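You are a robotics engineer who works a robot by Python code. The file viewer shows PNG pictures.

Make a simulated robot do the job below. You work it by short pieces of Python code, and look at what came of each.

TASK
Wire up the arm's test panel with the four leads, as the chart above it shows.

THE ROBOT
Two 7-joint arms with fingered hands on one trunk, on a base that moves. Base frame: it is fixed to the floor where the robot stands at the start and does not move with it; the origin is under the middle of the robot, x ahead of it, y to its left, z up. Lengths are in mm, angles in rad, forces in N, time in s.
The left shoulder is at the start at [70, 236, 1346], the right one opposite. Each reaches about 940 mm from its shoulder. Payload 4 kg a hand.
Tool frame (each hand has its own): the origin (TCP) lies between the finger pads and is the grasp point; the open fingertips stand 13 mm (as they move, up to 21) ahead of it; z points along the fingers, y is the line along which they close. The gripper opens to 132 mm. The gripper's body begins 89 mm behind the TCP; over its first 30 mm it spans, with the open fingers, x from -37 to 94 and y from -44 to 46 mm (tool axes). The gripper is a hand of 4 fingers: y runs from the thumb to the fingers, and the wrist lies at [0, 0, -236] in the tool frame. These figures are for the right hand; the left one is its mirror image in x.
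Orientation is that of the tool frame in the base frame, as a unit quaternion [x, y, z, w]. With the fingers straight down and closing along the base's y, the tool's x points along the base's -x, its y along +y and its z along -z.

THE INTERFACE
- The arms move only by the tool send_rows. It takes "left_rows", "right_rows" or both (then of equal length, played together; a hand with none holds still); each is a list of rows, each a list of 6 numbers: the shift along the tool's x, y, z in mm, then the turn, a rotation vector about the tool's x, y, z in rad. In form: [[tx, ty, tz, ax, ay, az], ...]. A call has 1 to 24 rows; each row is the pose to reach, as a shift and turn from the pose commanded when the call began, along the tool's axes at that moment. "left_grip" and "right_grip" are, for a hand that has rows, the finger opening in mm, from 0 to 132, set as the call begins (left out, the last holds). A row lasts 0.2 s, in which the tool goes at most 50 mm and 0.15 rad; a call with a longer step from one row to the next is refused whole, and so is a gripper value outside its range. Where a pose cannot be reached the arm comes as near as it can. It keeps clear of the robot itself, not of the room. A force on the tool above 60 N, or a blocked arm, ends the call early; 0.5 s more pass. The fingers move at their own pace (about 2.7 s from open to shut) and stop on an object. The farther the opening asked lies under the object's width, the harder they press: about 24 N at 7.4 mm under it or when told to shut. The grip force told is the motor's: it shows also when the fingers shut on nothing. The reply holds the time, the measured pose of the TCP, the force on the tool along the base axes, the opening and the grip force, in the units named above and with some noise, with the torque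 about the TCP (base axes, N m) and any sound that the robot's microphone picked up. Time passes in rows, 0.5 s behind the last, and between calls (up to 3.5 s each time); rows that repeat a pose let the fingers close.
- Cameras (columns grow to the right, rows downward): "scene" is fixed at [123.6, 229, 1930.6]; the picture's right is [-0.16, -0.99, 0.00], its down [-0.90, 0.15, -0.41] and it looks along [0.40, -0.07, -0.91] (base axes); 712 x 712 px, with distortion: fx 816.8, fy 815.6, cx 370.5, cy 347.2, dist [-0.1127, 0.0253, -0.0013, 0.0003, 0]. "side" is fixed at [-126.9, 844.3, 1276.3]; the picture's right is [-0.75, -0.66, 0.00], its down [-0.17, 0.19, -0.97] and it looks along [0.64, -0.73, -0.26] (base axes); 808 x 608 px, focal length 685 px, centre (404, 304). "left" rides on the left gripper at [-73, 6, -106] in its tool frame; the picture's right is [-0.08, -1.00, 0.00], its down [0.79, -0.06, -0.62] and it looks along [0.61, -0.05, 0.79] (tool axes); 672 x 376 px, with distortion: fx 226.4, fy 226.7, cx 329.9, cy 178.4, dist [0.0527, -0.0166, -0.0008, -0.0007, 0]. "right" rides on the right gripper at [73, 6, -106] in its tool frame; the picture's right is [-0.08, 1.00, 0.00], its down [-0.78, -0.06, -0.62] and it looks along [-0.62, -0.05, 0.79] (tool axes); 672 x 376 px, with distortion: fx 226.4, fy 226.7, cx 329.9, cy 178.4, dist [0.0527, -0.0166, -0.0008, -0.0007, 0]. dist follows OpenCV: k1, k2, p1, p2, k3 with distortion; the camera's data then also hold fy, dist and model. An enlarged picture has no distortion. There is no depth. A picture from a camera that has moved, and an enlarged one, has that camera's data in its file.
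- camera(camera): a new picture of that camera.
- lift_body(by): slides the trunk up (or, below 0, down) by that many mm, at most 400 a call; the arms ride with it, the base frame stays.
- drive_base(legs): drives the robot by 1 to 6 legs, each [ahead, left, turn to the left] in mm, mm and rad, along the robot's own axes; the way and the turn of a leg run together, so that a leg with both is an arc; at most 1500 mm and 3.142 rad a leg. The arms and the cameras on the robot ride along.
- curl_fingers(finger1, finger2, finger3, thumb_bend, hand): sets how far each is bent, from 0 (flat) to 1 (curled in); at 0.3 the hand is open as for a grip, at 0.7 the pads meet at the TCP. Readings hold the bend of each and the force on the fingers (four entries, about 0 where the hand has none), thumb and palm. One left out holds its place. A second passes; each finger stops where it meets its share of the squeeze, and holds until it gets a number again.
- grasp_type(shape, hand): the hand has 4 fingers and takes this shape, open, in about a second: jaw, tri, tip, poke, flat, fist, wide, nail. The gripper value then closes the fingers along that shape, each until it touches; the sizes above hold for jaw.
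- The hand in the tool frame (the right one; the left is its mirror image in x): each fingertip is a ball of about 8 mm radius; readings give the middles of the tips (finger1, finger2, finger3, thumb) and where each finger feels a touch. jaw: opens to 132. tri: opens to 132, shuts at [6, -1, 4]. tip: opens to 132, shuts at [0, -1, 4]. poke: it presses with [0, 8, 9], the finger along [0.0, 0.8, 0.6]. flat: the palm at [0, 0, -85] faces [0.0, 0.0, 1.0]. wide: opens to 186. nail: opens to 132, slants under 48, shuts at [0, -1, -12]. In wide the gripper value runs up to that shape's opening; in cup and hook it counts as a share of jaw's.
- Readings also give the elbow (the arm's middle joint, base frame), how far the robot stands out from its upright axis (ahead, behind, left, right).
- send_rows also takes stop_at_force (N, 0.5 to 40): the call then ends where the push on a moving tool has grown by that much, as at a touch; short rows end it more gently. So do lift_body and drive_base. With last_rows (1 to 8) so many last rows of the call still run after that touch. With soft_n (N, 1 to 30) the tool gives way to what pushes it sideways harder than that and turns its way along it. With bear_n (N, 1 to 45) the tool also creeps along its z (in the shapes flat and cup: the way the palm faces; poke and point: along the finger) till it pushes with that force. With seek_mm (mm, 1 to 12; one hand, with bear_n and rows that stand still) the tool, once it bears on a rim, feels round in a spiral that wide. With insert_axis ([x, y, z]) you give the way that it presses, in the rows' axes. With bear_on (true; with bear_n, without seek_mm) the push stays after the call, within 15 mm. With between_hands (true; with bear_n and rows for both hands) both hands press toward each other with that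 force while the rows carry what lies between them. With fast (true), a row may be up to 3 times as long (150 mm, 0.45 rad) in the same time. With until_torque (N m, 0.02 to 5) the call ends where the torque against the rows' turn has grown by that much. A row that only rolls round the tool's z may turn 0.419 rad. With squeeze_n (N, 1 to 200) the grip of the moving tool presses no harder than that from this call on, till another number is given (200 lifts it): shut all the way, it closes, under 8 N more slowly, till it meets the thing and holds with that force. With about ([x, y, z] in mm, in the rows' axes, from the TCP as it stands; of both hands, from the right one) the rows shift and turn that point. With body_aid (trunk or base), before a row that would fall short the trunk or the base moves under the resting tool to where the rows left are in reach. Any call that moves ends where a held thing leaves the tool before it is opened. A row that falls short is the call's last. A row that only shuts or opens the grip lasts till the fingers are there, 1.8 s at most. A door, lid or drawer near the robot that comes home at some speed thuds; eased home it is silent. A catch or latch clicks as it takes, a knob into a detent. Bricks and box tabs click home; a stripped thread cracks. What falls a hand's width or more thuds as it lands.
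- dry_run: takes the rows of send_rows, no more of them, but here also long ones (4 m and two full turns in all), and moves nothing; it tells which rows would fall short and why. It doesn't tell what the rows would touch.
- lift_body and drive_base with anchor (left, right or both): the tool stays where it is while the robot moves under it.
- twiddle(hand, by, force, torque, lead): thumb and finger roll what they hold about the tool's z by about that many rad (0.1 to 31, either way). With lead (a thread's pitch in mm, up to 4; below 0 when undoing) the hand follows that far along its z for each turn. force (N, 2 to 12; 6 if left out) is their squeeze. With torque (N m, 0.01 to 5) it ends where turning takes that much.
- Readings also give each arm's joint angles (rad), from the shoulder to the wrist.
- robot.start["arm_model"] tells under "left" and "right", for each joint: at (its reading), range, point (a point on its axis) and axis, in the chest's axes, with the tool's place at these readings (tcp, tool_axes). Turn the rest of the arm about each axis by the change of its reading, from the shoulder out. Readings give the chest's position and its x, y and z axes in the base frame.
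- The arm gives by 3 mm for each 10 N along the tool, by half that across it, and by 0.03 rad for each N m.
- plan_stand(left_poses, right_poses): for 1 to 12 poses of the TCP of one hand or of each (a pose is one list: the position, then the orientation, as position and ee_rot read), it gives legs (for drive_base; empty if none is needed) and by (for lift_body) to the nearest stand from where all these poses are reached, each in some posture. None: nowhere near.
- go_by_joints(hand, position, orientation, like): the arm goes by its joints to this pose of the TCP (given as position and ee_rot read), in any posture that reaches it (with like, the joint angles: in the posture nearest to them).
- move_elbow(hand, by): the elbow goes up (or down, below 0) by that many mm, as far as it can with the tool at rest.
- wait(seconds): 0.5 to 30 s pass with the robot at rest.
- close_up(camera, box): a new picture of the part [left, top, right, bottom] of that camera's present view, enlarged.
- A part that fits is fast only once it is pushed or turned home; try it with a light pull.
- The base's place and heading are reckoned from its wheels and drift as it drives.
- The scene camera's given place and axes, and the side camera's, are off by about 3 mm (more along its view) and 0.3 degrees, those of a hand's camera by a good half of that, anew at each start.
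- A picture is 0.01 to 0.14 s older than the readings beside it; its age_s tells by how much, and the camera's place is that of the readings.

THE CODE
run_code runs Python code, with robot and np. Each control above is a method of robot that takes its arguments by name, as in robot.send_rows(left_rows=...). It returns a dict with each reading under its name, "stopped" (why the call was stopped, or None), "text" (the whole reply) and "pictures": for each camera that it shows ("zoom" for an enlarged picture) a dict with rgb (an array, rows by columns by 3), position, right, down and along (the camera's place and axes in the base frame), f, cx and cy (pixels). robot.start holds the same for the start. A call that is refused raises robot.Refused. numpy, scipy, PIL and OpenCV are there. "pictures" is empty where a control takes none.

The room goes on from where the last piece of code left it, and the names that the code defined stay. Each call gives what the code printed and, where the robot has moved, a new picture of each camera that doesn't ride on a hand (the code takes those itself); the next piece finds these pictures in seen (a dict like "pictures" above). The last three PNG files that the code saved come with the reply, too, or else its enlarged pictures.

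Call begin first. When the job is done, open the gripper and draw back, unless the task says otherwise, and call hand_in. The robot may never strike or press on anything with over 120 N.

Request:
begin()

```text
The code runs in /workdir/runs/start0.
t: 0.0
left_position: [416.7, 369.3, 1314.1]
left_ee_rot: [0.0, 1.0, 0.0, -0.001]
left_wrist_force: [0.3, 0.5, 0.0]
left_ft_torque: [-0.03, 0.01, 0.01]
left_gripper_width: 131.7
left_gripper_force: 0.1
left_shape: jaw
left_bend: [0.3, 0.3, 0.3, 0.3]
left_finger forces: [0.0, 0.0, 0.1, 0.0, 0.0, 0.0]
left_fingertips: [[-23.5, 74.2, 4.4], [0.7, 73.6, 5.2], [23.1, 73.8, 5.5], [0.2, -76.4, 4.3]]
left_joint angles: [-0.033, 2.531, 0.269, 1.979, -1.204, 0.925, -2.391]
left_elbow: [111.9, 428.0, 1634.5]
right_position: [591.5, -78.1, 1316.8]
right_ee_rot: [0.0, 1.0, -0.001, -0.001]
right_wrist_force: [-0.3, 0.7, -0.8]
right_ft_torque: [0.0, -0.02, -0.01]
right_gripper_width: 131.7
right_gripper_force: 0.0
right_shape: jaw
right_bend: [0.3, 0.3, 0.3, 0.3]
right_finger forces: [0.0, 0.0, 0.0, 0.0, 0.1, 0.1]
right_fingertips: [[23.1, 74.2, 4.6], [-0.2, 73.7, 4.8], [-23.2, 73.2, 4.8], [-1.5, -74.9, 4.6]]
right_joint angles: [2.393, 0.019, -2.258, 1.117, -1.461, 1.002, 0.852]
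right_elbow: [322.7, -217.2, 1587.5]
trunk travel left (down, up): [-825.0, 115.0]
robot x, y, heading: [0.3, 4.5, 0.002]
stands out: [646.0, 288.0, 511.0, 306.0]
chest position: [4.4, 1.3, 1345.4]
chest axes: [[1.0, 0.0, -0.0031], [0.0, 1.0, -0.0012], [0.0031, 0.0012, 1.0]]
at 0 s; pictures: scene, side
```

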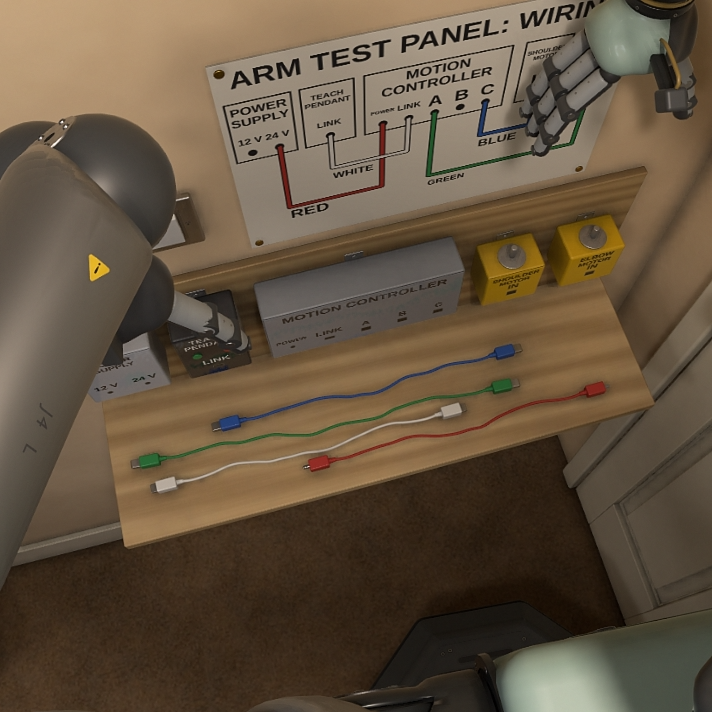

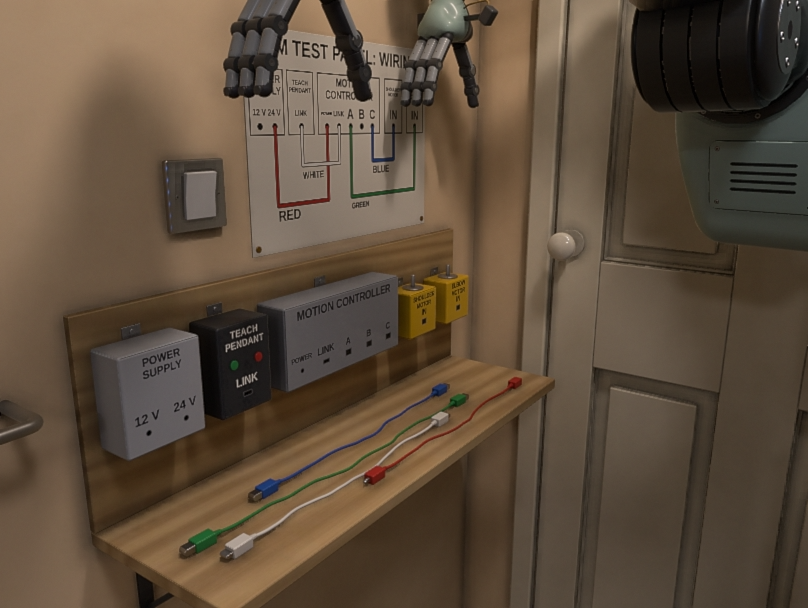

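```python
from PIL import Image
import cv2, json
print(robot.start.keys())
print(robot.start['arm_model'])
for k,v in robot.start['pictures'].items():
    print(k,{a:b for a,b in v.items() if a!='rgb'})
def save(p,name,scale=1):
    im=Image.fromarray(p['rgb'] if isinstance(p,dict) else p)
    if scale!=1: im=im.resize((int(im.width*scale),int(im.height*scale)),Image.LANCZOS)
    im.save(name)
r=robot.close_up(camera='side',box=[230,20,450,260]); save(r['pictures']['zoom'],'a.png')
print({a:b for a,b in r['pictures']['zoom'].items() if a!='rgb'}, r['pictures']['zoom']['rgb'].shape)
r=robot.close_up(camera='side',box=[80,250,480,470]); save(r['pictures']['zoom'],'b.png')
r=robot.close_up(camera='scene',box=[110,320,630,520]); save(r['pictures']['zoom'],'c.png')
```

```text
dict_keys(['stopped', 'text', 't', 'left_position', 'left_ee_rot', 'left_wrist_force', 'left_ft_torque', 'left_gripper_width', 'left_gripper_force', 'left_shape', 'left_bend', 'left_finger forces', 'left_fingertips', 'left_joint angles', 'left_elbow', 'right_position', 'right_ee_rot', 'right_wrist_force', 'right_ft_torque', 'right_gripper_width', 'right_gripper_force', 'right_shape', 'right_bend', 'right_finger forces', 'right_fingertips', 'right_joint angles', 'right_elbow', 'trunk travel left (down, up)', 'robot x, y, heading', 'stands out', 'chest position', 'chest axes', 'pictures', 'arm_model'])
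{'left': {'at': [-0.03351, 2.53038, 0.2693, 1.97868, -1.20428, 0.92433, -2.39058], 'range': [[-1.15192, 2.96706], [-0.40143, 2.56563], [-2.56563, 2.56563], [0.03491, 2.51327], [-1.46608, 1.46608], [-2.00713, 2.00713], [-3.00197, 3.00197]], 'point': [[65.8, 160.6, 0.7], [65.8, 233.9, 0.8], [68.4, 293.6, 86.1], [104.9, 426.0, 289.2], [363.9, 320.1, 255.0], [406.8, 366.0, 208.0], [407.1, 366.0, 153.0]], 'axis': [[0.0, -1.0, -0.0012], [0.9995, 0.0, -0.0304], [-0.0249, -0.5729, -0.8192], [0.2492, 0.7901, -0.5601], [-0.4068, -0.4394, -0.8009], [-0.7312, 0.6821, -0.0029], [-0.0051, -0.0013, 1.0]], 'slides': [False, False, False, False, False, False, False], 'tcp': [408.0, 366.3, -28.3], 'tool_axes': [[-1.0, -0.0004, -0.0051], [-0.0004, 1.0, 0.0013], [0.0051, 0.0013, -1.0]]}, 'right': {'at': [2.39337, 0.01885, -2.25793, 1.11788, -1.46119, 1.00147, 0.85137], 'range': [[-1.15192, 2.96706], [-0.40143, 2.56563], [-2.56563, 2.56563], [0.03491, 2.51327], [-1.46608, 1.46608], [-2.00713, 2.00713], [-3.00197, 3.00197]], 'point': [[65.8, -163.9, 0.3], [65.8, -237.1, 0.2], [136.5, -239.2, 76.8], [316.3, -219.7, 242.3], [531.9, -38.5, 253.5], [581.8, -82.0, 211.4], [582.1, -81.9, 156.4]], 'axis': [[0.0, -1.0, -0.0012], [0.735, 0.0008, -0.678], [0.6779, -0.0197, 0.7349], [-0.5602, 0.6336, 0.5337], [0.4012, -0.3562, 0.8439], [0.6592, 0.752, 0.004], [0.0049, 0.001, -1.0]], 'slides': [False, False, False, False, False, False, False], 'tcp': [583.0, -81.7, -24.9], 'tool_axes': [[-1.0, 0.0003, -0.0049], [0.0003, 1.0, 0.001], [0.0049, 0.001, -1.0]]}}
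scene {'position': array([ 123.6,  229. , 1930.6]), 'right': array([-0.1616, -0.9869,  0.    ]), 'down': array([-0.9011,  0.1475, -0.4077]), 'along': array([ 0.4024, -0.0659, -0.9131]), 'f': 816.8, 'cx': 370.5, 'cy': 347.2, 'fy': 815.6, 'dist': array([-0.1127,  0.0253, -0.0013,  0.0003,  0.    ]), 'model': 'radial', 'age_s': 0.018}
right {'position': array([ 517.8,  -73. , 1423.4]), 'right': array([ 0.0765,  0.9971, -0.001 ]), 'down': array([ 0.7852, -0.0597,  0.6164]), 'along': array([ 0.6145, -0.0478, -0.7875]), 'f': 226.4, 'cx': 329.9, 'cy': 178.4, 'fy': 226.7, 'dist': array([ 0.0527, -0.0166, -0.0008, -0.0007,  0.    ]), 'model': 'radial', 'age_s': 0.032}
left {'position': array([ 489.8,  375.6, 1419.5]), 'right': array([ 7.81e-02, -9.97e-01,  7.00e-04]), 'down': array([-0.7843, -0.061 ,  0.6174]), 'along': array([-0.6155, -0.0488, -0.7866]), 'f': 226.4, 'cx': 329.9, 'cy': 178.4, 'fy': 226.7, 'dist': array([ 0.0527, -0.0166, -0.0008, -0.0007,  0.    ]), 'model': 'radial', 'age_s': 0.02}
side {'position': array([-126.9,  844.3, 1276.3]), 'right': array([-0.752 , -0.6591,  0.    ]), 'down': array([-0.1695,  0.1933, -0.9664]), 'along': array([ 0.637 , -0.7267, -0.2571]), 'f': 685.3, 'cx': 404.0, 'cy': 304.0, 'age_s': 0.045}
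{'position': array([-126.9,  844.3, 1276.3]), 'right': array([-0.752 , -0.6591,  0.    ]), 'down': array([-0.1695,  0.1933, -0.9664]), 'along': array([ 0.637 , -0.7267, -0.2571]), 'f': 1736.0, 'cx': 566.1, 'cy': 719.5, 'age_s': 0.045} (608, 808, 3)
at 0 s; pictures: a.png, b.png, c.png
```

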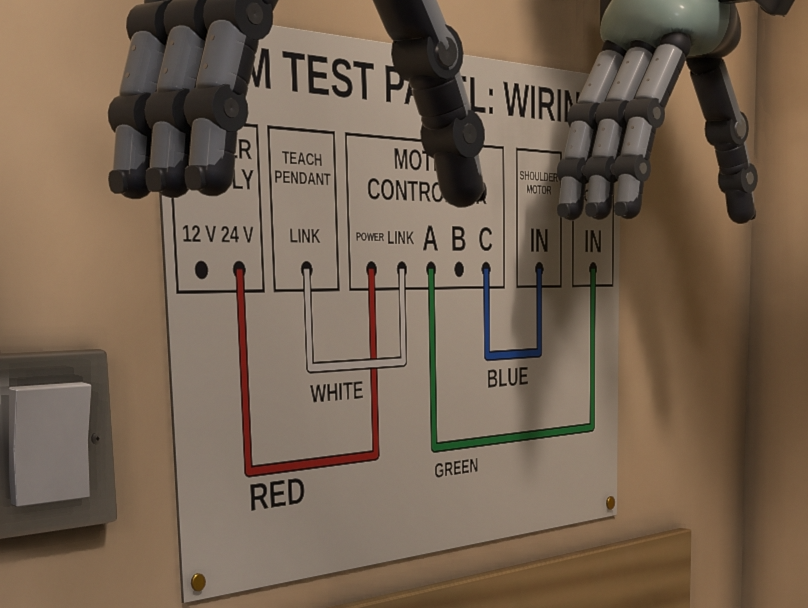

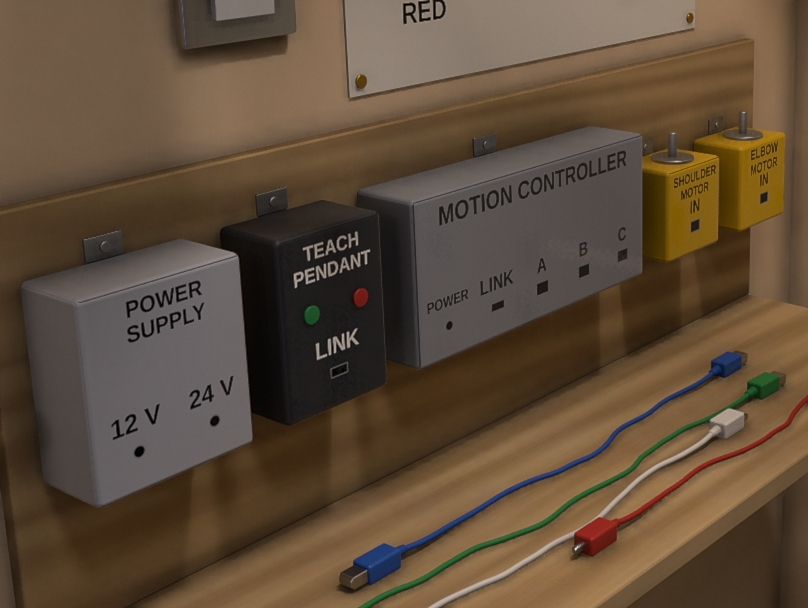

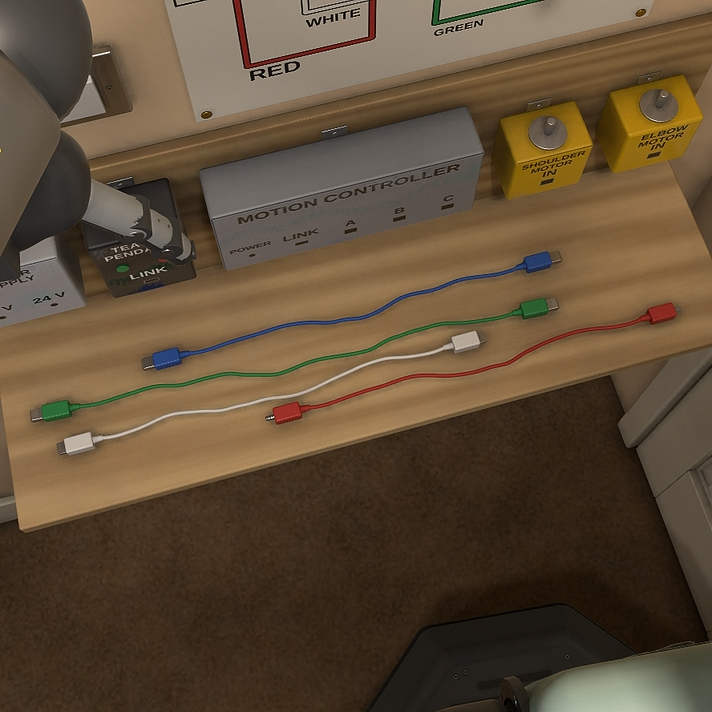

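```python
def zoom(cam,box):
    return robot.close_up(camera=cam,box=[float(b) for b in box])['pictures']['zoom']
def zc(cam,u,v,h):
    return zoom(cam,[u-h,v-h,u+h,v+h])
a=zoom('side',[160,470,300,575]); save(a,'a.png')
b=zoom('side',[400,360,540,465]); save(b,'b.png')
c=zoom('side',[280,310,415,410]); save(c,'c.png')
```

```text
at 0 s; pictures: a.png, b.png, c.png
```

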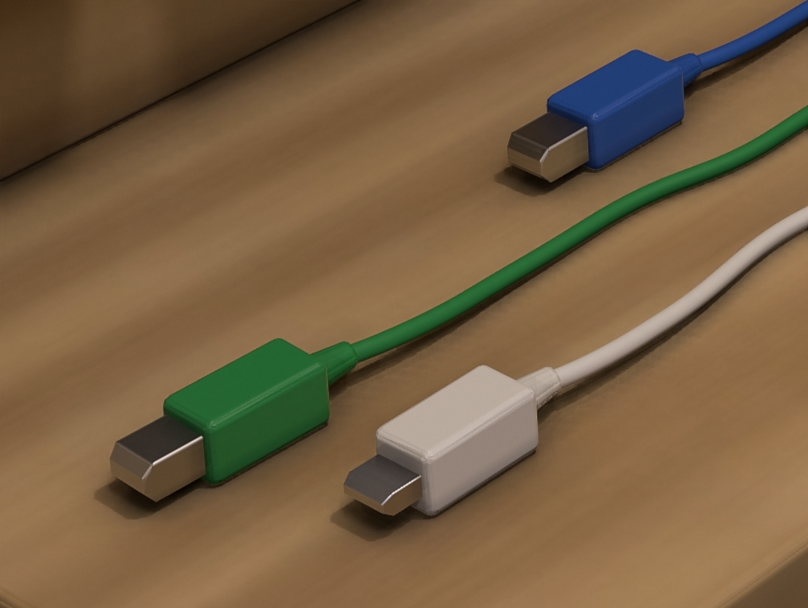

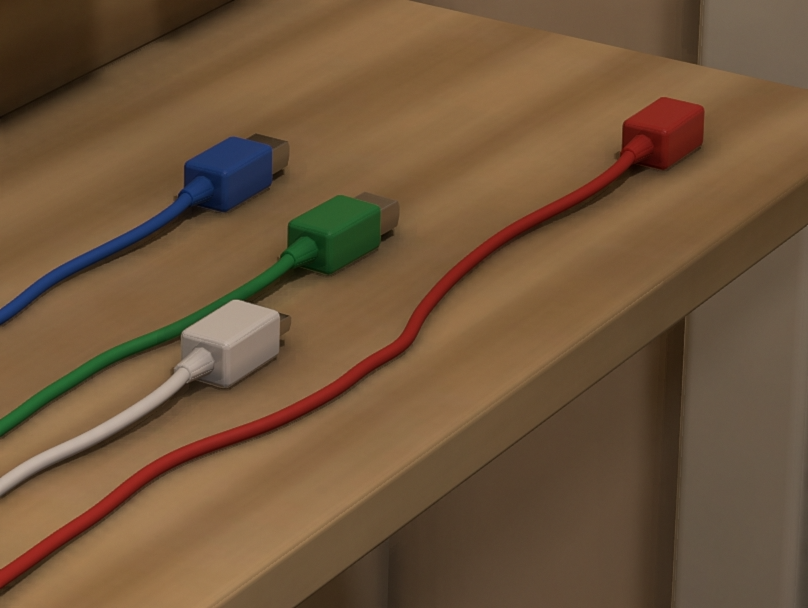

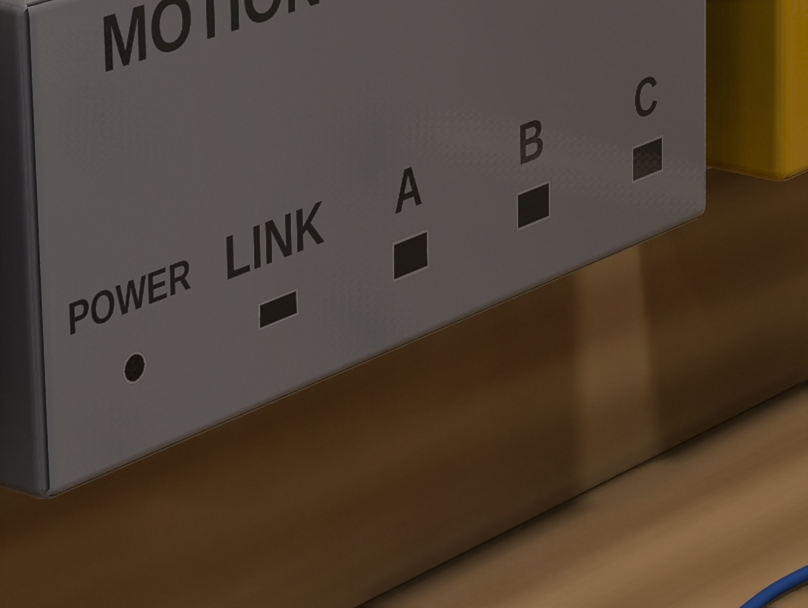

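```python
from scipy.spatial.transform import Rotation as Rot
def ray(p,u,v):
    if 'dist' in p and p.get('dist') is not None:
        K=np.array([[p['f'],0,p['cx']],[0,p.get('fy',p['f']),p['cy']],[0,0,1]])
        x,y=cv2.undistortPoints(np.array([[[u,v]]],float),K,np.array(p['dist']))[0,0]
    else:
        x=(u-p['cx'])/p['f']; y=(v-p['cy'])/p['f']
    d=x*np.array(p['right'])+y*np.array(p['down'])+np.array(p['along'])
    return np.array(p['position'],float),d/np.linalg.norm(d)
def tri(*obs):
    A=np.zeros((3,3));b=np.zeros(3);rs=[]
    for p,u,v in obs:
        o,d=ray(p,u,v);M=np.eye(3)-np.outer(d,d);A+=M;b+=M@o;rs.append((o,M))
    X=np.linalg.solve(A,b)
    return X,[round(float(np.linalg.norm(M@(X-o))),2) for o,M in rs]
def proj(p,X):
    d=np.array(X,float)-np.array(p['position'])
    B=np.array([p['right'],p['down'],p['along']]).T
    c=np.linalg.solve(B,d)
    x,y=c[0]/c[2],c[1]/c[2]
    if 'dist' in p and p.get('dist') is not None:
        k1,k2,p1,p2,k3=p['dist'];r2=x*x+y*y;f=1+k1*r2+k2*r2*r2+k3*r2**3
        x,y=x*f+2*p1*x*y+p2*(r2+2*x*x),y*f+p1*(r2+2*y*y)+2*p2*x*y
        return np.array([p['f']*x+p['cx'],p.get('fy',p['f'])*y+p['cy']])
    return np.array([p['f']*x+p['cx'],p['f']*y+p['cy']])
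def onplane(p,u,v,ax,val):
    o,d=ray(p,u,v);t=(val-o[ax])/d[ax];return o+t*d
np.set_printoptions(precision=1,suppress=True,linewidth=160)
sideA,sideB,sideC=a,b,c
scA=zoom('scene',[120,390,260,530]); save(scA,'a.png')
scB=zoom('scene',[425,310,625,450]); save(scB,'b.png')
scC=zoom('scene',[270,240,460,400]); save(scC,'c.png')
```

```text
at 0 s; pictures: a.png, b.png, c.png
```

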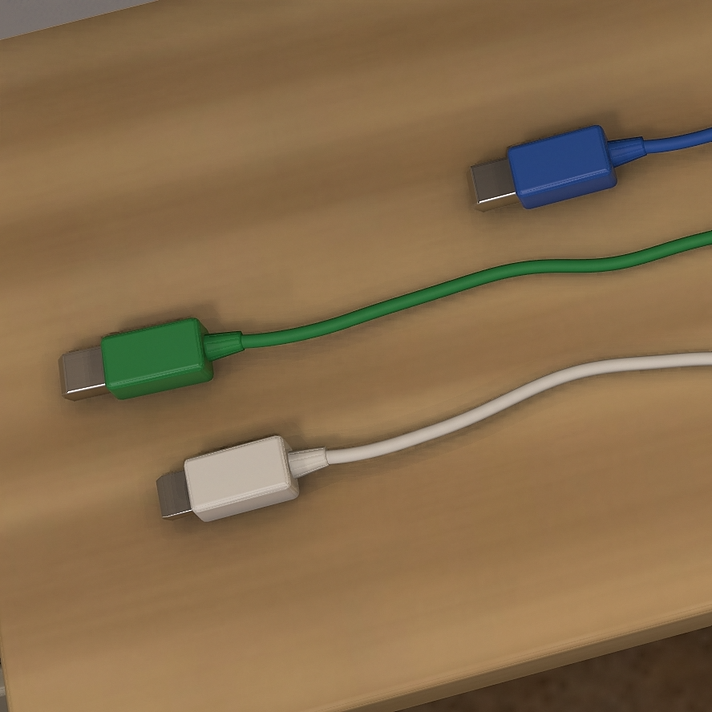

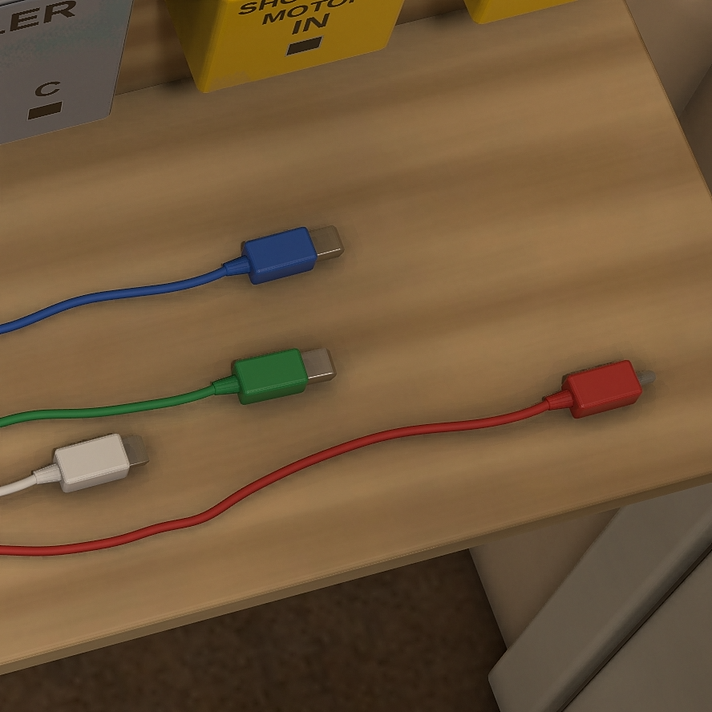

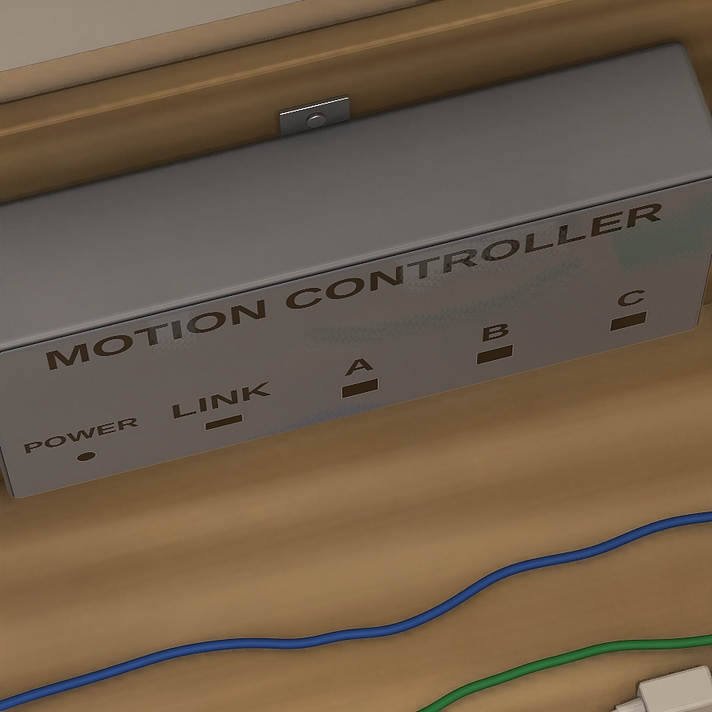

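```python
S={}
for n,s1,s2 in [('POWER',(134,367.5),(86,456.5)),('LINK',(278.5,310),(224,422)),('A',(410.5,255.5),(360,388)),('B',(533.5,205.5),(495,354.5)),('C',(647.5,159.5),(628.5,321))]:
    X,e=tri((sideC,*s1),(scC,*s2));S[n]=X;print(n,X,e)
print('plugs top centre')
for n,p1,s1,p2,s2 in [('greenL',sideA,(245,380),scA,(152,350)),('whiteL',sideA,(455,412),scA,(236,471)),('blueL',sideA,(615,85),scA,(558,158)),
   ('blueR',sideB,(228,155),scB,(278,249)),('greenR',sideB,(334,214),scB,(268,371)),('whiteR',sideB,(230,321),scB,(90,456)),('redR',sideB,(663,111),scB,(601,383))]:
    X,e=tri((p1,*s1),(p2,*s2));print(n,X,e)
sc=robot.start['pictures']['scene'];sd=robot.start['pictures']['side']
for n,s1,s2 in [('24V',(186,417.5),(148,383)),('12V',(149,432),(110,392)),('TP',(248,393),(220,372)),('SH',(424,321),(511,292)),('EL',(457.5,307),(590,273)),('shelf FR',(555,380),(654,402)),('redL',(375,473),(319,462))]:
    X,e=tri((sd,*s1),(sc,*s2));print(n,X,e)
for s in [(125,546),(654,402)]: print(onplane(sc,*s,2,845))
```

```text
POWER [576.9 258.8 939.4] [0.94, 0.94]
LINK [582.4 208.3 938.9] [1.12, 1.12]
A [587.9 158.2 938.7] [1.14, 1.14]
B [593.3 107.9 938.5] [1.2, 1.2]
C [598.9  57.5 938. ] [1.3, 1.3]
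plugs top centre
greenL [489.1 485.1 827.6] [0.33, 0.33]
whiteL [450.5 463.9 826.9] [0.39, 0.39]
blueL [527.4 366.7 826.5] [0.86, 0.86]
blueR [572.8 -46.5 824.8] [1.64, 1.64]
greenR [519.4 -29.6 825.3] [1.44, 1.44]
whiteR [494.7  50.8 825.7] [1.37, 1.37]
redR [ 491.8 -164.3  825.4] [1.56, 1.56]
24V [555.9 454.1 940.6] [0.25, 0.25]
12V [550.3 504.2 942. ] [0.62, 0.62]
TP [558.5 360.5 940.9] [2.63, 2.63]
SH [610.5 -47.9 938. ] [1.65, 1.65]
EL [ 623.6 -164.9  937. ] [0.58, 0.58]
shelf FR [ 460.6 -254.2  805.5] [2.72, 2.72]
redL [448.5 248.2 822.6] [1.02, 1.02]
[367.7 520.9 845. ]
[ 451.2 -236.2  845. ]
at 0 s; pictures: none, as the robot has not moved
```

```python
import time
r=robot.grasp_type(shape='tip',hand='right');print(r['text'])
r=robot.send_rows(right_rows=[[0]*6]*3,right_grip=30)
print(r['right_fingertips'],r['right_bend'],r['right_gripper_width'],r['pictures'].keys())
save(zoom('side',[370,0,530,120]),'a.png')
save(robot.camera(camera='right')['pictures']['right'],'b.png',1.5)
```

```text
t: 0.9
left_position: [416.9, 368.8, 1314.0]
left_ee_rot: [0.0, 1.0, 0.0, -0.001]
left_wrist_force: [0.7, -0.1, -0.4]
left_ft_torque: [-0.02, 0.02, -0.03]
left_gripper_width: 131.7
left_gripper_force: 0.1
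left_shape: jaw
left_bend: [0.3, 0.3, 0.3, 0.3]
left_finger forces: [0.0, 0.1, 0.1, 0.0, 0.0, 0.0]
left_fingertips: [[-23.5, 74.2, 4.4], [0.7, 73.6, 5.2], [23.1, 73.8, 5.5], [0.2, -76.4, 4.3]]
left_joint angles: [-0.035, 2.531, 0.271, 1.977, -1.204, 0.925, -2.389]
left_elbow: [111.9, 428.0, 1634.5]
right_position: [591.5, -78.6, 1317.0]
right_ee_rot: [0.0, 1.0, -0.001, -0.001]
right_wrist_force: [-0.1, 0.0, 0.5]
right_ft_torque: [-0.01, -0.01, -0.03]
right_gripper_width: 131.8
right_gripper_force: 0.0
right_shape: tip
right_bend: [0.04, 0.3, 0.04, 0.26]
right_finger forces: [0.1, 0.0, 0.0, 0.0, 0.1, 0.0]
right_fingertips: [[22.8, 99.4, -9.3], [-0.2, 73.7, 4.8], [-23.0, 98.4, -8.6], [0.2, -76.8, 4.0]]
right_joint angles: [2.395, 0.017, -2.262, 1.115, -1.463, 1.004, 0.848]
right_elbow: [321.3, -215.6, 1587.5]
trunk travel left (down, up): [-825.0, 115.0]
robot x, y, heading: [0.3, 4.5, 0.002]
stands out: [646.0, 288.0, 511.0, 306.0]
chest position: [4.4, 1.3, 1345.4]
chest axes: [[1.0, 0.0, -0.0031], [0.0, 1.0, -0.0012], [0.0031, 0.0012, 1.0]]
[[23.5, 101.0, -10.3], [-0.1, 21.6, 4.9], [-23.0, 100.7, -11.4], [-0.2, -23.8, 3.3]] [0.02, 0.62, 0.02, 0.61] 30.1 dict_keys([])
at 5 s; pictures: scene, side, a.png, b.png
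```

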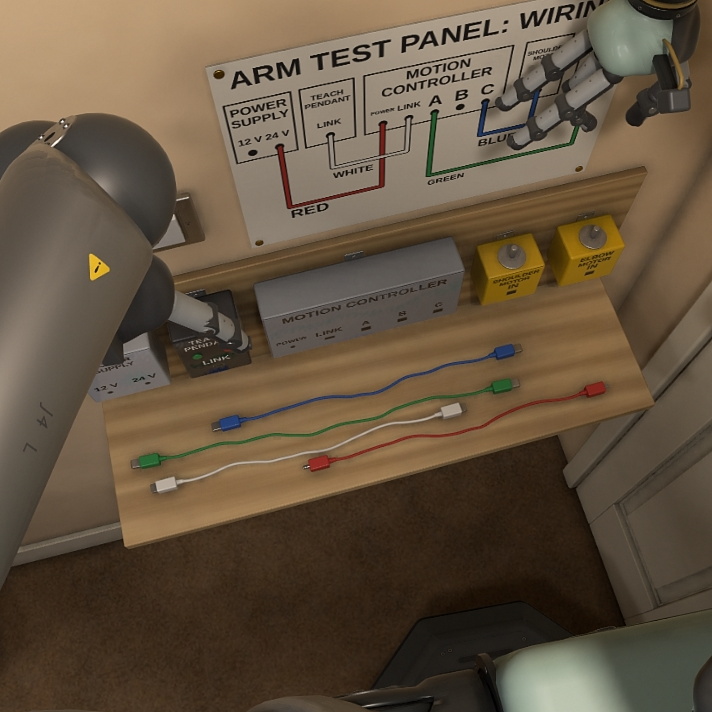

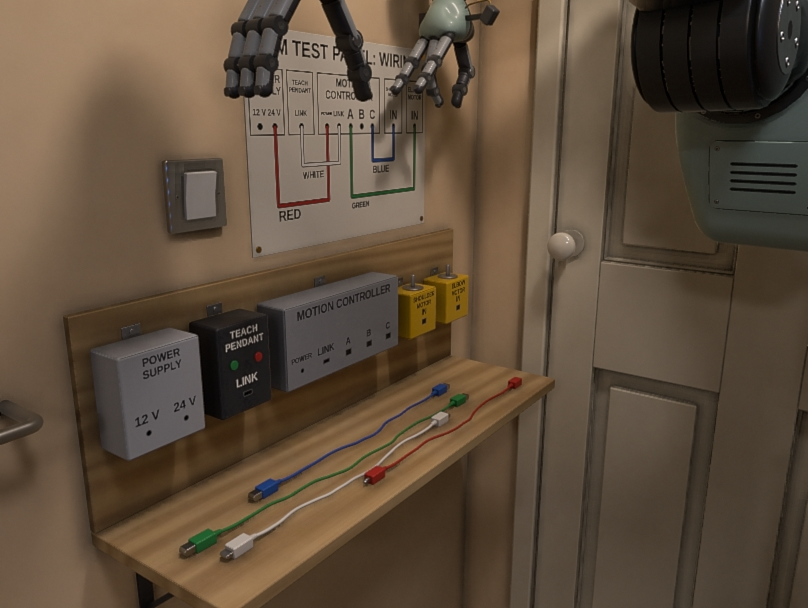

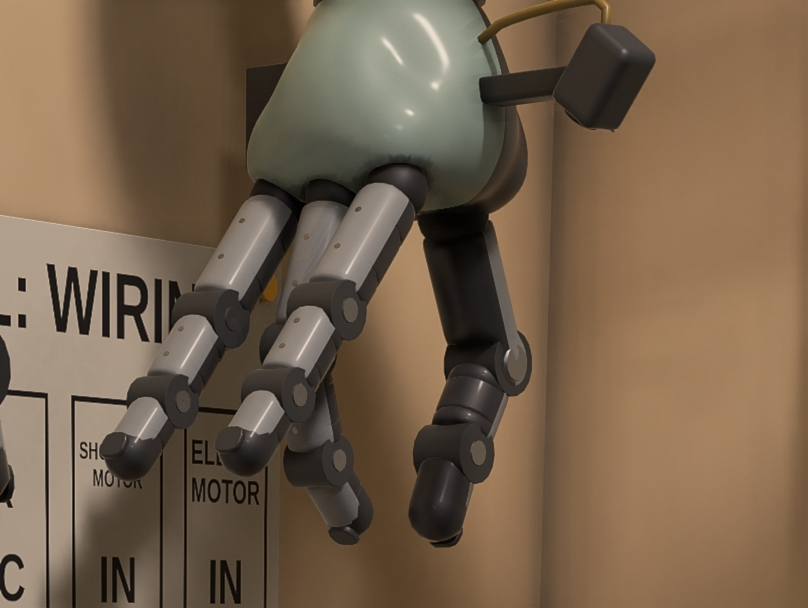

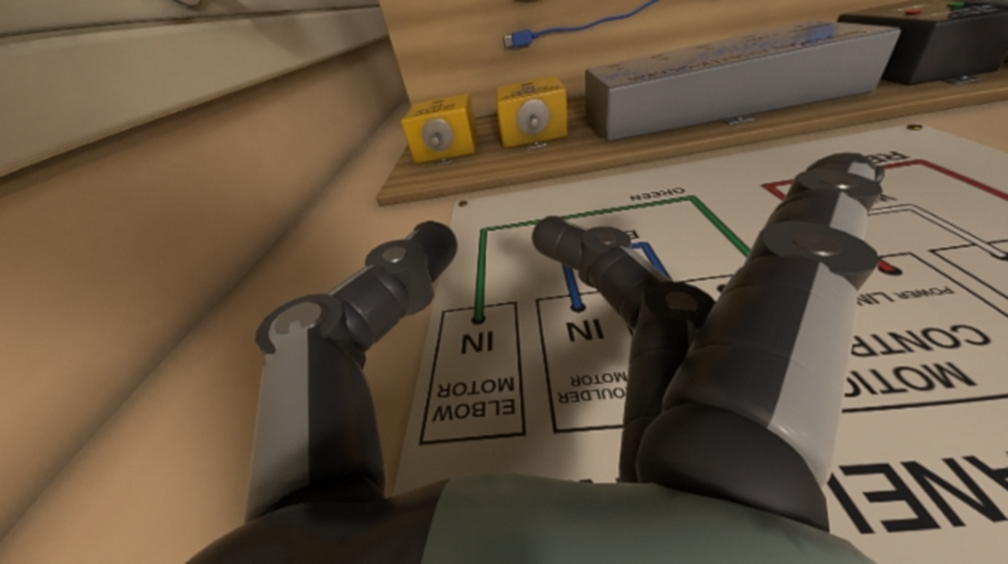

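```python
def ft(r,h): print(r[h+'_shape'],r[h+'_fingertips'],r[h+'_bend'],r[h+'_gripper_width'],r[h+'_finger forces'])
r=robot.curl_fingers(finger1=1,finger3=1,hand='right');ft(r,'right')
r=robot.wait(seconds=2);ft(r,'right')
save(zoom('side',[370,0,530,120]),'a.png')
save(robot.camera(camera='right')['pictures']['right'],'b.png',1.5)
r=robot.grasp_type(shape='tri',hand='right');ft(r,'right')
r=robot.send_rows(right_rows=[[0]*6]*3,right_grip=16);ft(r,'right')
save(zoom('side',[370,0,530,120]),'c.png')
r=robot.grasp_type(shape='nail',hand='right');ft(r,'right')
r=robot.send_rows(right_rows=[[0]*6]*3,right_grip=16);ft(r,'right')
```

```text
fingers [[22.5, 62.6, 11.5], [-0.1, 21.6, 4.9], [-22.7, 63.5, 10.8], [-0.2, -23.8, 3.3]] [0.35, 0.62, 0.35, 0.61] 75.5 [0.0, 0.0, 0.1, 0.0, 0.1, 0.0]
fingers [[23.5, -6.5, 2.1], [-0.1, 21.6, 4.9], [-22.7, -6.9, 1.8], [0.0, -25.1, 3.7]] [0.76, 0.62, 0.76, 0.61] 13.8 [0.0, 0.0, 0.0, 0.0, 0.1, 0.1]
tri [[22.8, 69.3, 7.2], [-0.4, 72.3, 5.5], [-22.4, 94.3, -5.1], [-0.9, -72.0, 5.6]] [0.32, 0.31, 0.11, 0.31] 132.0 [0.0, 0.0, 0.0, 0.0, 0.0, 0.0]
tri [[22.9, 16.1, 5.7], [-0.5, 16.3, 5.2], [-23.5, 101.7, -11.9], [0.3, -18.1, 2.8]] [0.65, 0.65, 0.01, 0.65] 16.4 [0.0, 0.0, 0.0, 0.1, 0.0, 0.0]
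nail [[23.5, 98.5, -8.1], [-0.4, 72.6, 6.3], [-22.7, 102.5, -13.2], [0.3, -71.5, 4.4]] [0.05, 0.31, 0.01, 0.32] 131.9 [0.1, 0.1, 0.1, 0.0, 0.0, 0.0]
nail [[23.5, 98.5, -8.1], [-0.5, 15.9, -10.7], [-23.4, 99.5, -9.9], [-0.2, -17.9, -12.8]] [0.04, 0.71, 0.02, 0.54] 15.6 [0.1, 0.0, 0.1, 0.0, 0.0, 0.1]
at 17 s; pictures: scene, side, a.png, b.png, c.png
```

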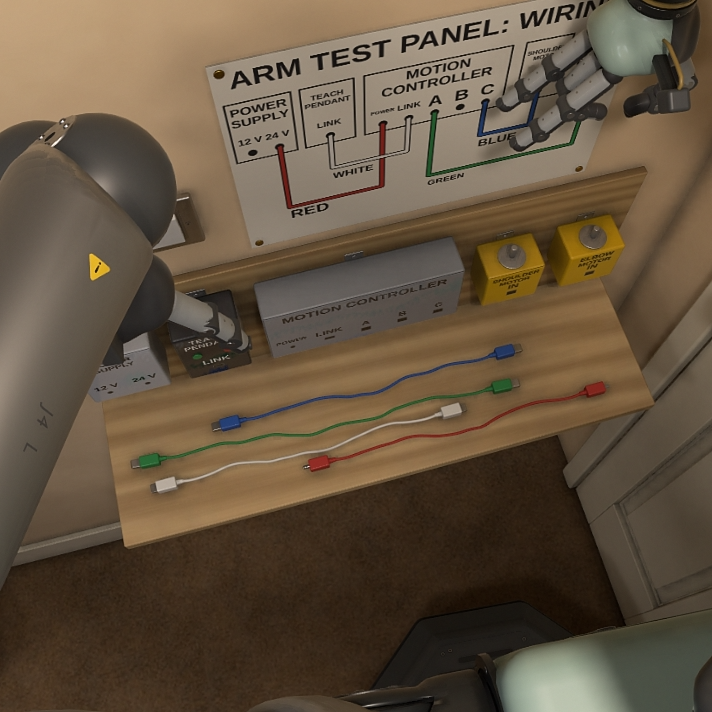

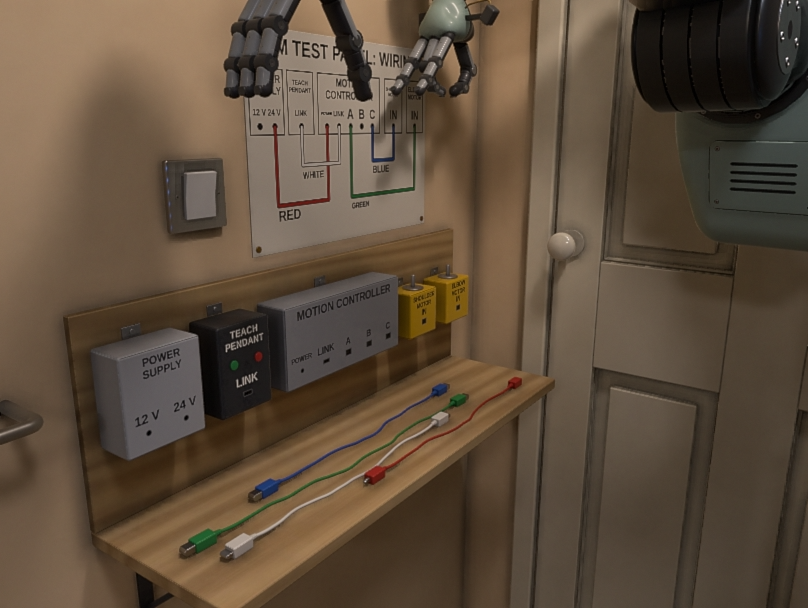

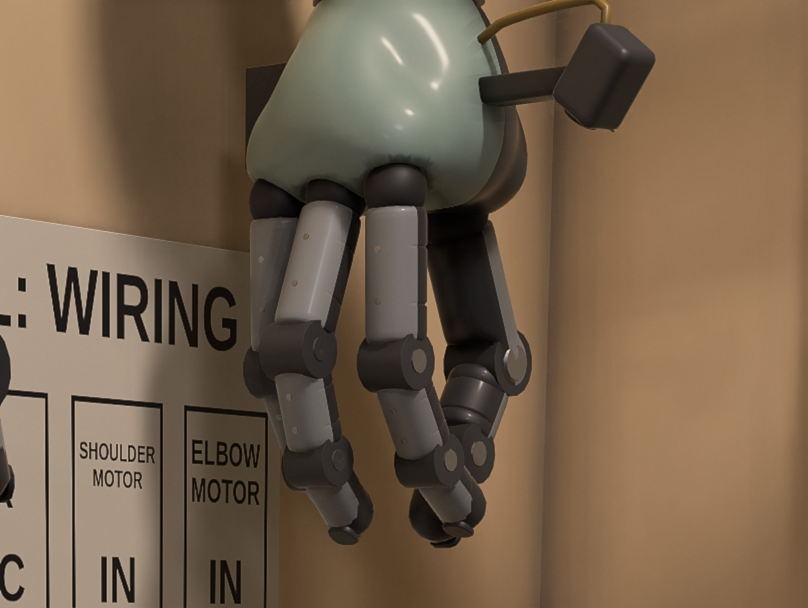

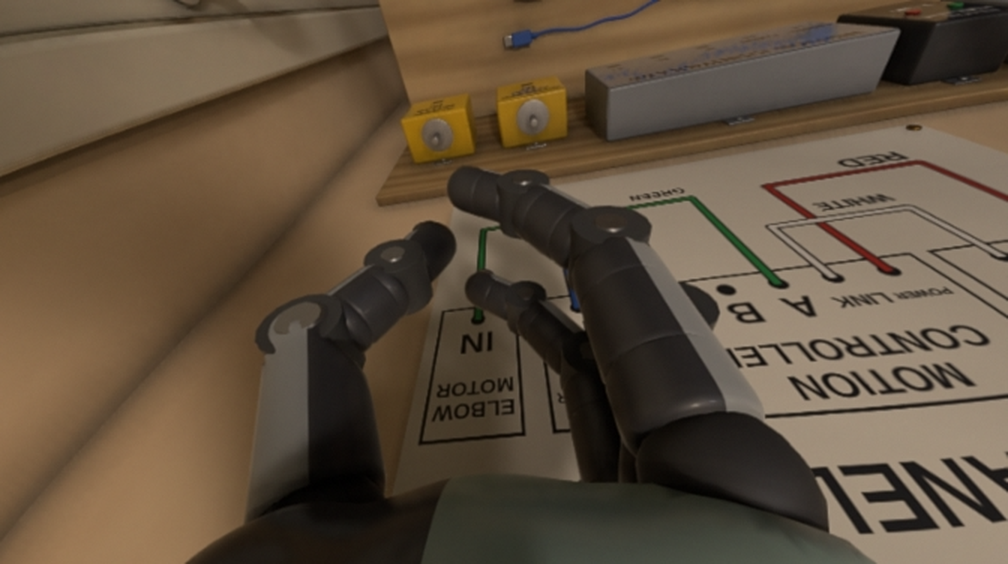

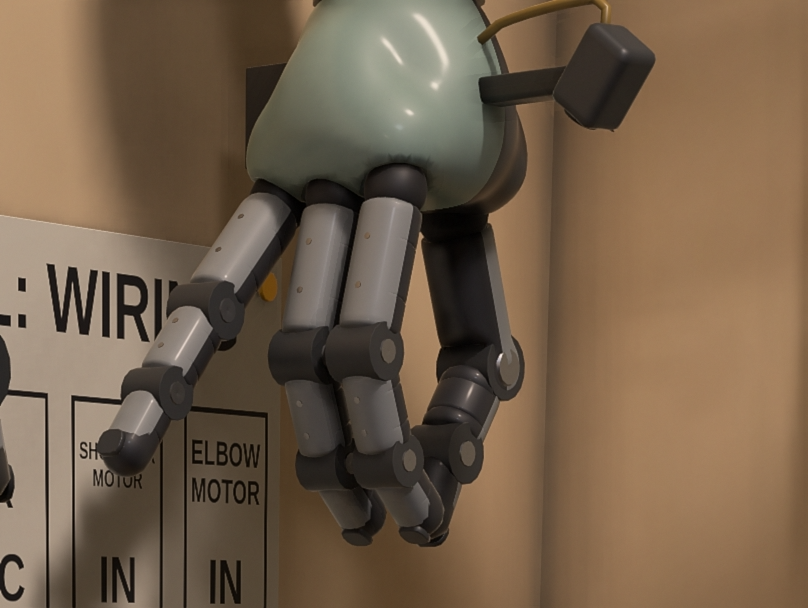

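```python
r=robot.grasp_type(shape='tip',hand='right')
r=robot.grasp_type(shape='tip',hand='left'); last=r
AM=robot.start['arm_model']
def fk(h,q,st=None):
    st=st or last
    m=AM[h];R=np.eye(3);p=np.zeros(3);pts=[];axs=[]
    for i in range(7):
        a=np.array(m['axis'][i],float);a/=np.linalg.norm(a);c=np.array(m['point'][i],float)
        pts.append(R@c+p);axs.append(R@a)
        Ri=Rot.from_rotvec(a*(q[i]-m['at'][i])).as_matrix()
        p=R@(c-Ri@c)+p;R=R@Ri
    T=R@np.array(m['tcp'])+p;A=R@np.array(m['tool_axes']).T
    C=np.array(st['chest axes']).T;o=np.array(st['chest position'])
    return C@T+o,C@A,np.array(pts)@C.T+o,np.array(axs)@C.T
for h in ['left','right']:
    T,A,pts,_=fk(h,last[h+'_joint angles']);print(T,last[h+'_position']);print(pts)
z1=zoom('side',[120,370,280,460]);save(z1,'a.png')
z2=zoom('side',[390,265,490,345]);save(z2,'b.png')
z3=zoom('scene',[470,200,630,320]);save(z3,'c.png')
```

```text
[ 412.9  367.1 1315.7] [416.8, 368.9, 1314.1]
[[  70.2  161.9 1345.7]
 [  70.2  235.2 1345.7]
 [  73.2  295.  1431. ]
 [ 110.6  427.4 1633.9]
 [ 369.5  321.4 1599.2]
 [ 412.3  367.2 1552. ]
 [ 412.5  367.1 1497. ]]
[ 585.9  -82.  1319.1] [588.6, -79.9, 1317.3]
[[  70.2 -162.6 1345.7]
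 [  70.2 -235.8 1345.7]
 [ 140.9 -238.3 1422.2]
 [ 320.8 -219.8 1587.8]
 [ 535.9  -38.  1597.8]
 [ 585.6  -81.5 1555.4]
 [ 585.7  -81.6 1500.4]]
at 19 s; pictures: scene, side, a.png, b.png, c.png
```

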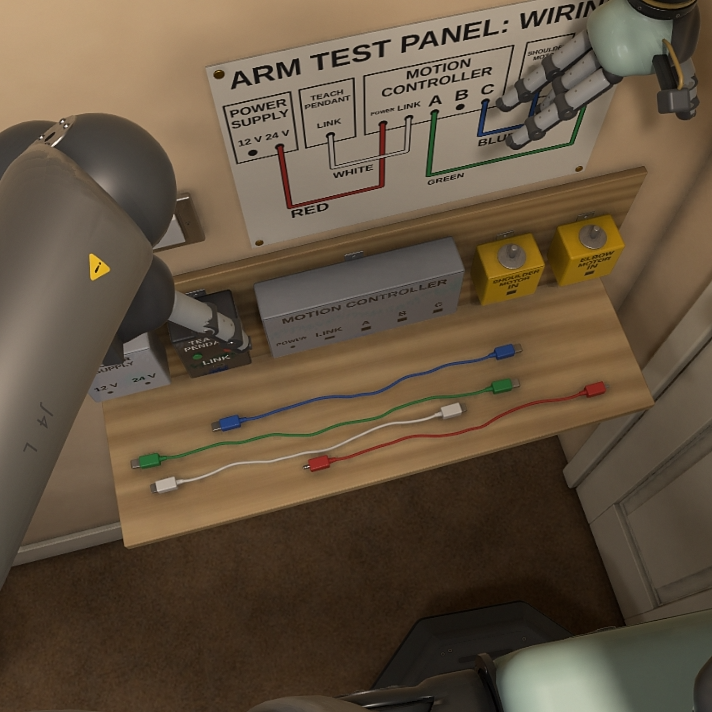

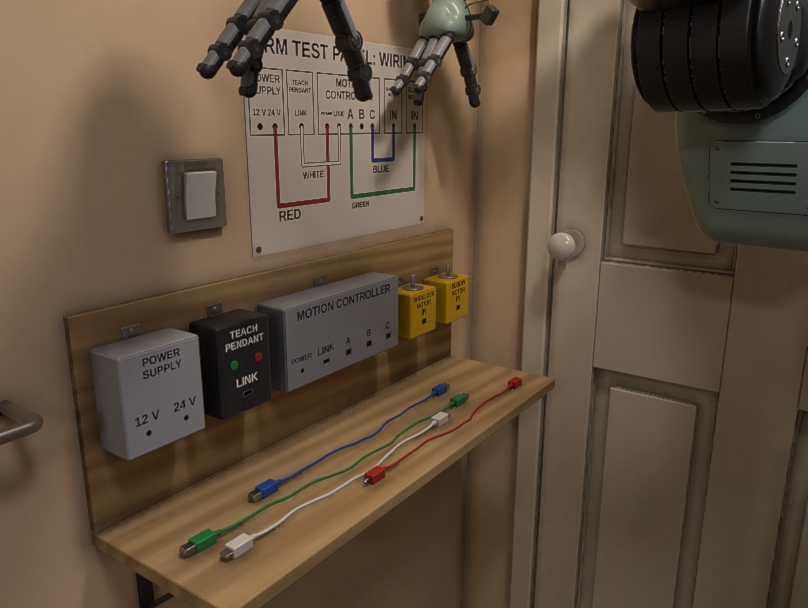

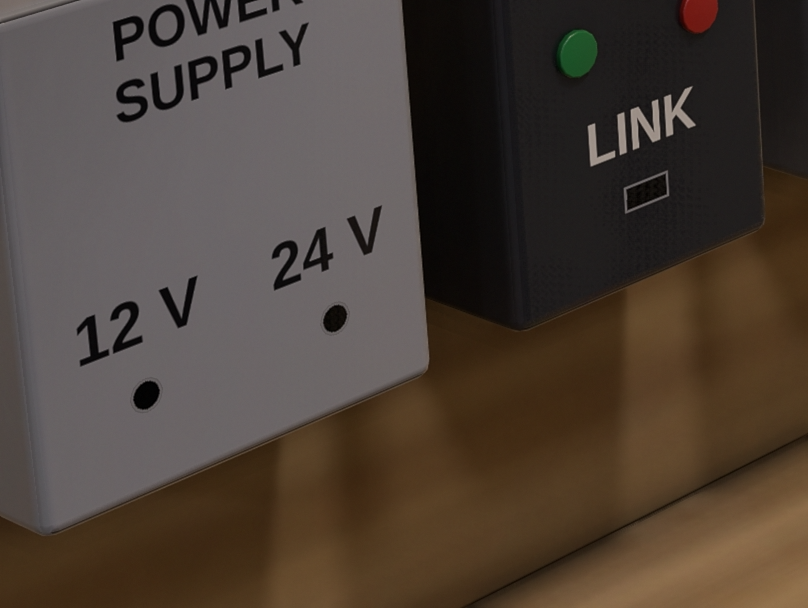

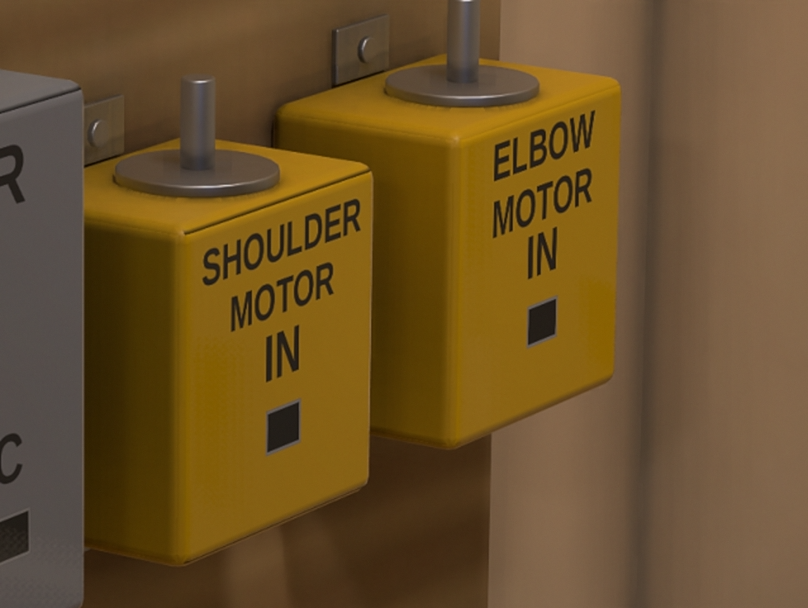

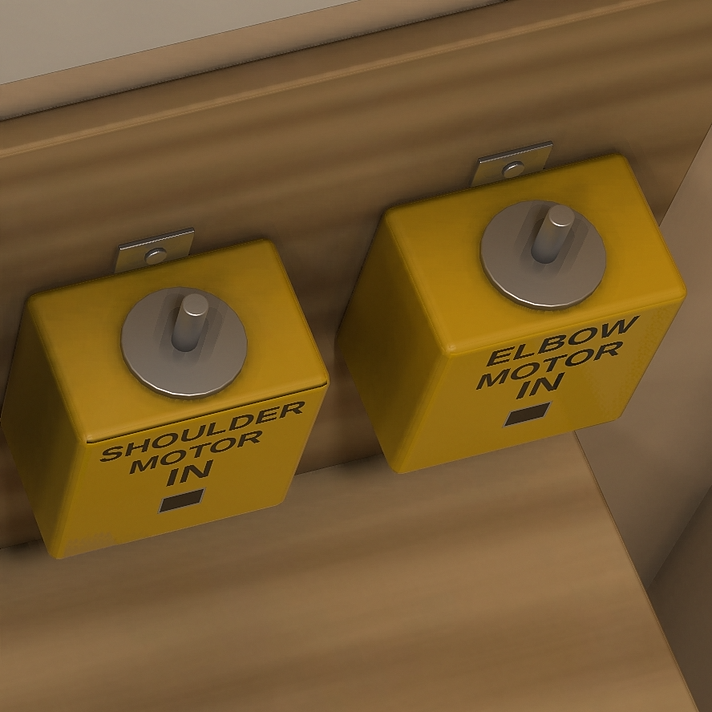

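```python
ang=np.arctan2(22.0,201.3)
N=np.array([np.cos(ang),np.sin(ang),0]);Tn=np.array([-np.sin(ang),np.cos(ang),0]);U=np.array([0,0,1.])
O=np.array([587.9,158.2,0])
def P(s,d,z): return O+s*Tn-d*N+z*U
def sdz(X): X=np.array(X)-O;return np.array([X@Tn,-X@N,X[2]])
def on_d(p,u,v,d):
    o,r_=ray(p,u,v);t=((O-d*N-o)@N)/(r_@N);return sdz(o+t*r_)
def on_z(p,u,v,z): return sdz(onplane(p,u,v,2,z))
for n,a_,b_ in [('SH',(283.5,426),(181.5,501)),('EL',(542,321.5),(527,414.5)),('screwSH',(97,134),(155,255)),('screwEL',(367,50),(513,170)),('shaftSH',(198,77),(195,304))]:
    X,e=tri((z2,*a_),(z3,*b_));print(n,sdz(X),e)
for n,uv in [('12V',(146,395)),('24V',(335,318)),('TP',(646,192)),('gbtn',(578,53)),('rbtn',(700,14)),('PSbl',(50,533)),('PSbr',(428,372)),('TPbl',(522,330)),('TPbr',(764,226))]:
    print(n,on_d(z1,*uv,0))
for n,uv in [('POWER',(134,367.5)),('LINK',(278.5,310)),('A',(410.5,255.5)),('B',(533.5,205.5)),('C',(647.5,159.5)),('A tl',(394,244)),('A br',(427,267)),('L tl',(260,306)),('L br',(297,314)),('MCbl',(48,496)),('MCbr',(705,212))]:
    print(n,on_d(sideC,*uv,0))
print('tops',on_d(sd,284,311,0),on_d(sd,108,357,0),on_d(sd,221,331,0))
print('chart pins',[sdz(tri((sd,*a_),(sc,*b_))[0]) for a_,b_ in [((259,250),(259,243)),((421.5,218.5),(579,169))]])
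print('board TR',sdz(tri((sd,452,229),(sc,646,168))[0]))
print('corner',on_d(sd,477,300,-78),'knob',on_d(sd,563,245,150))
print('shelf',[on_z(sc,*uv,812) for uv in [(125,546),(654,402)]],on_z(sd,93,535,812),on_z(sd,555,379,812))
print('door foot',[on_z(sc,*uv,0) for uv in [(570,487),(625,620)]])
# green plug corners
for uv in [(163,405),(208,425),(328,362),(278,338)]: print(on_z(sideA,*uv,827.6))
for uv in [(103,337),(110,384),(205,363),(198,318)]: print(on_z(scA,*uv,827.6))
```

```text
SH [-207.6    0.4  937.8] [1.37, 1.37]
EL [-324.6    0.2  936.9] [1.55, 1.55]
screwSH [-207.8  -53.  1000.1] [1.7, 1.7]
screwEL [-324.7  -52.6  999.5] [1.73, 1.73]
shaftSH [-207.5  -24.2 1017.5] [1.71, 1.71]
12V [347.8  -0.  940.4]
24V [297.2  -0.  940.1]
TP [201.3  -0.  939.4]
gbtn [220.2   0.  982.5]
rbtn [179.7  -0.  981. ]
PSbl [374.2   0.  918.2]
PSbr [272.4   0.  916.9]
TPbl [243.6  -0.  917.1]
TPbr [161.5  -0.  916.3]
POWER [ 99.9  -0.  938.7]
LINK [ 48.9  -0.  938.1]
A [ -1.7   0.  937.9]
B [-52.6   0.  937.6]
C [-103.5    0.   937.1]
A tl [  4.7  -0.  942.8]
A br [ -8.2  -0.  933. ]
L tl [ 55.5  -0.  941. ]
L br [ 42.1  -0.  935. ]
MCbl [129.8  -0.  916.4]
MCbr [-130.5   -0.   914.7]
tops [ 130.2    0.  1032.4] [ 385.5    0.  1040.9] [ 237.3   -0.  1031.6]
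chart pins [array([ 111.5,  -64. , 1106. ]), array([-293.9,  -64.6, 1103.9])]
board TR [-396.8  -62.1 1072.1]
corner [-543.5  -78.   892.6] knob [-456.   150.  1052.1]
shelf [array([392.5, 171.2, 812. ]), array([-392.3,  170.4,  812. ])] [393. -62. 812.] [-385.4  178.4  812. ]
door foot [array([-477. ,  111.8,    0. ]), array([-489.6,  443.7,    0. ])]
[350.1  56.9 827.6]
[349.3  69.3 827.6]
[322.4  71.6 827.6]
[322.6  57.1 827.6]
[348.6  55.  827.6]
[348.8  69.1 827.6]
[322.1  70.2 827.6]
[321.9  56.7 827.6]
at 19 s; pictures: none, as the robot has not moved
```

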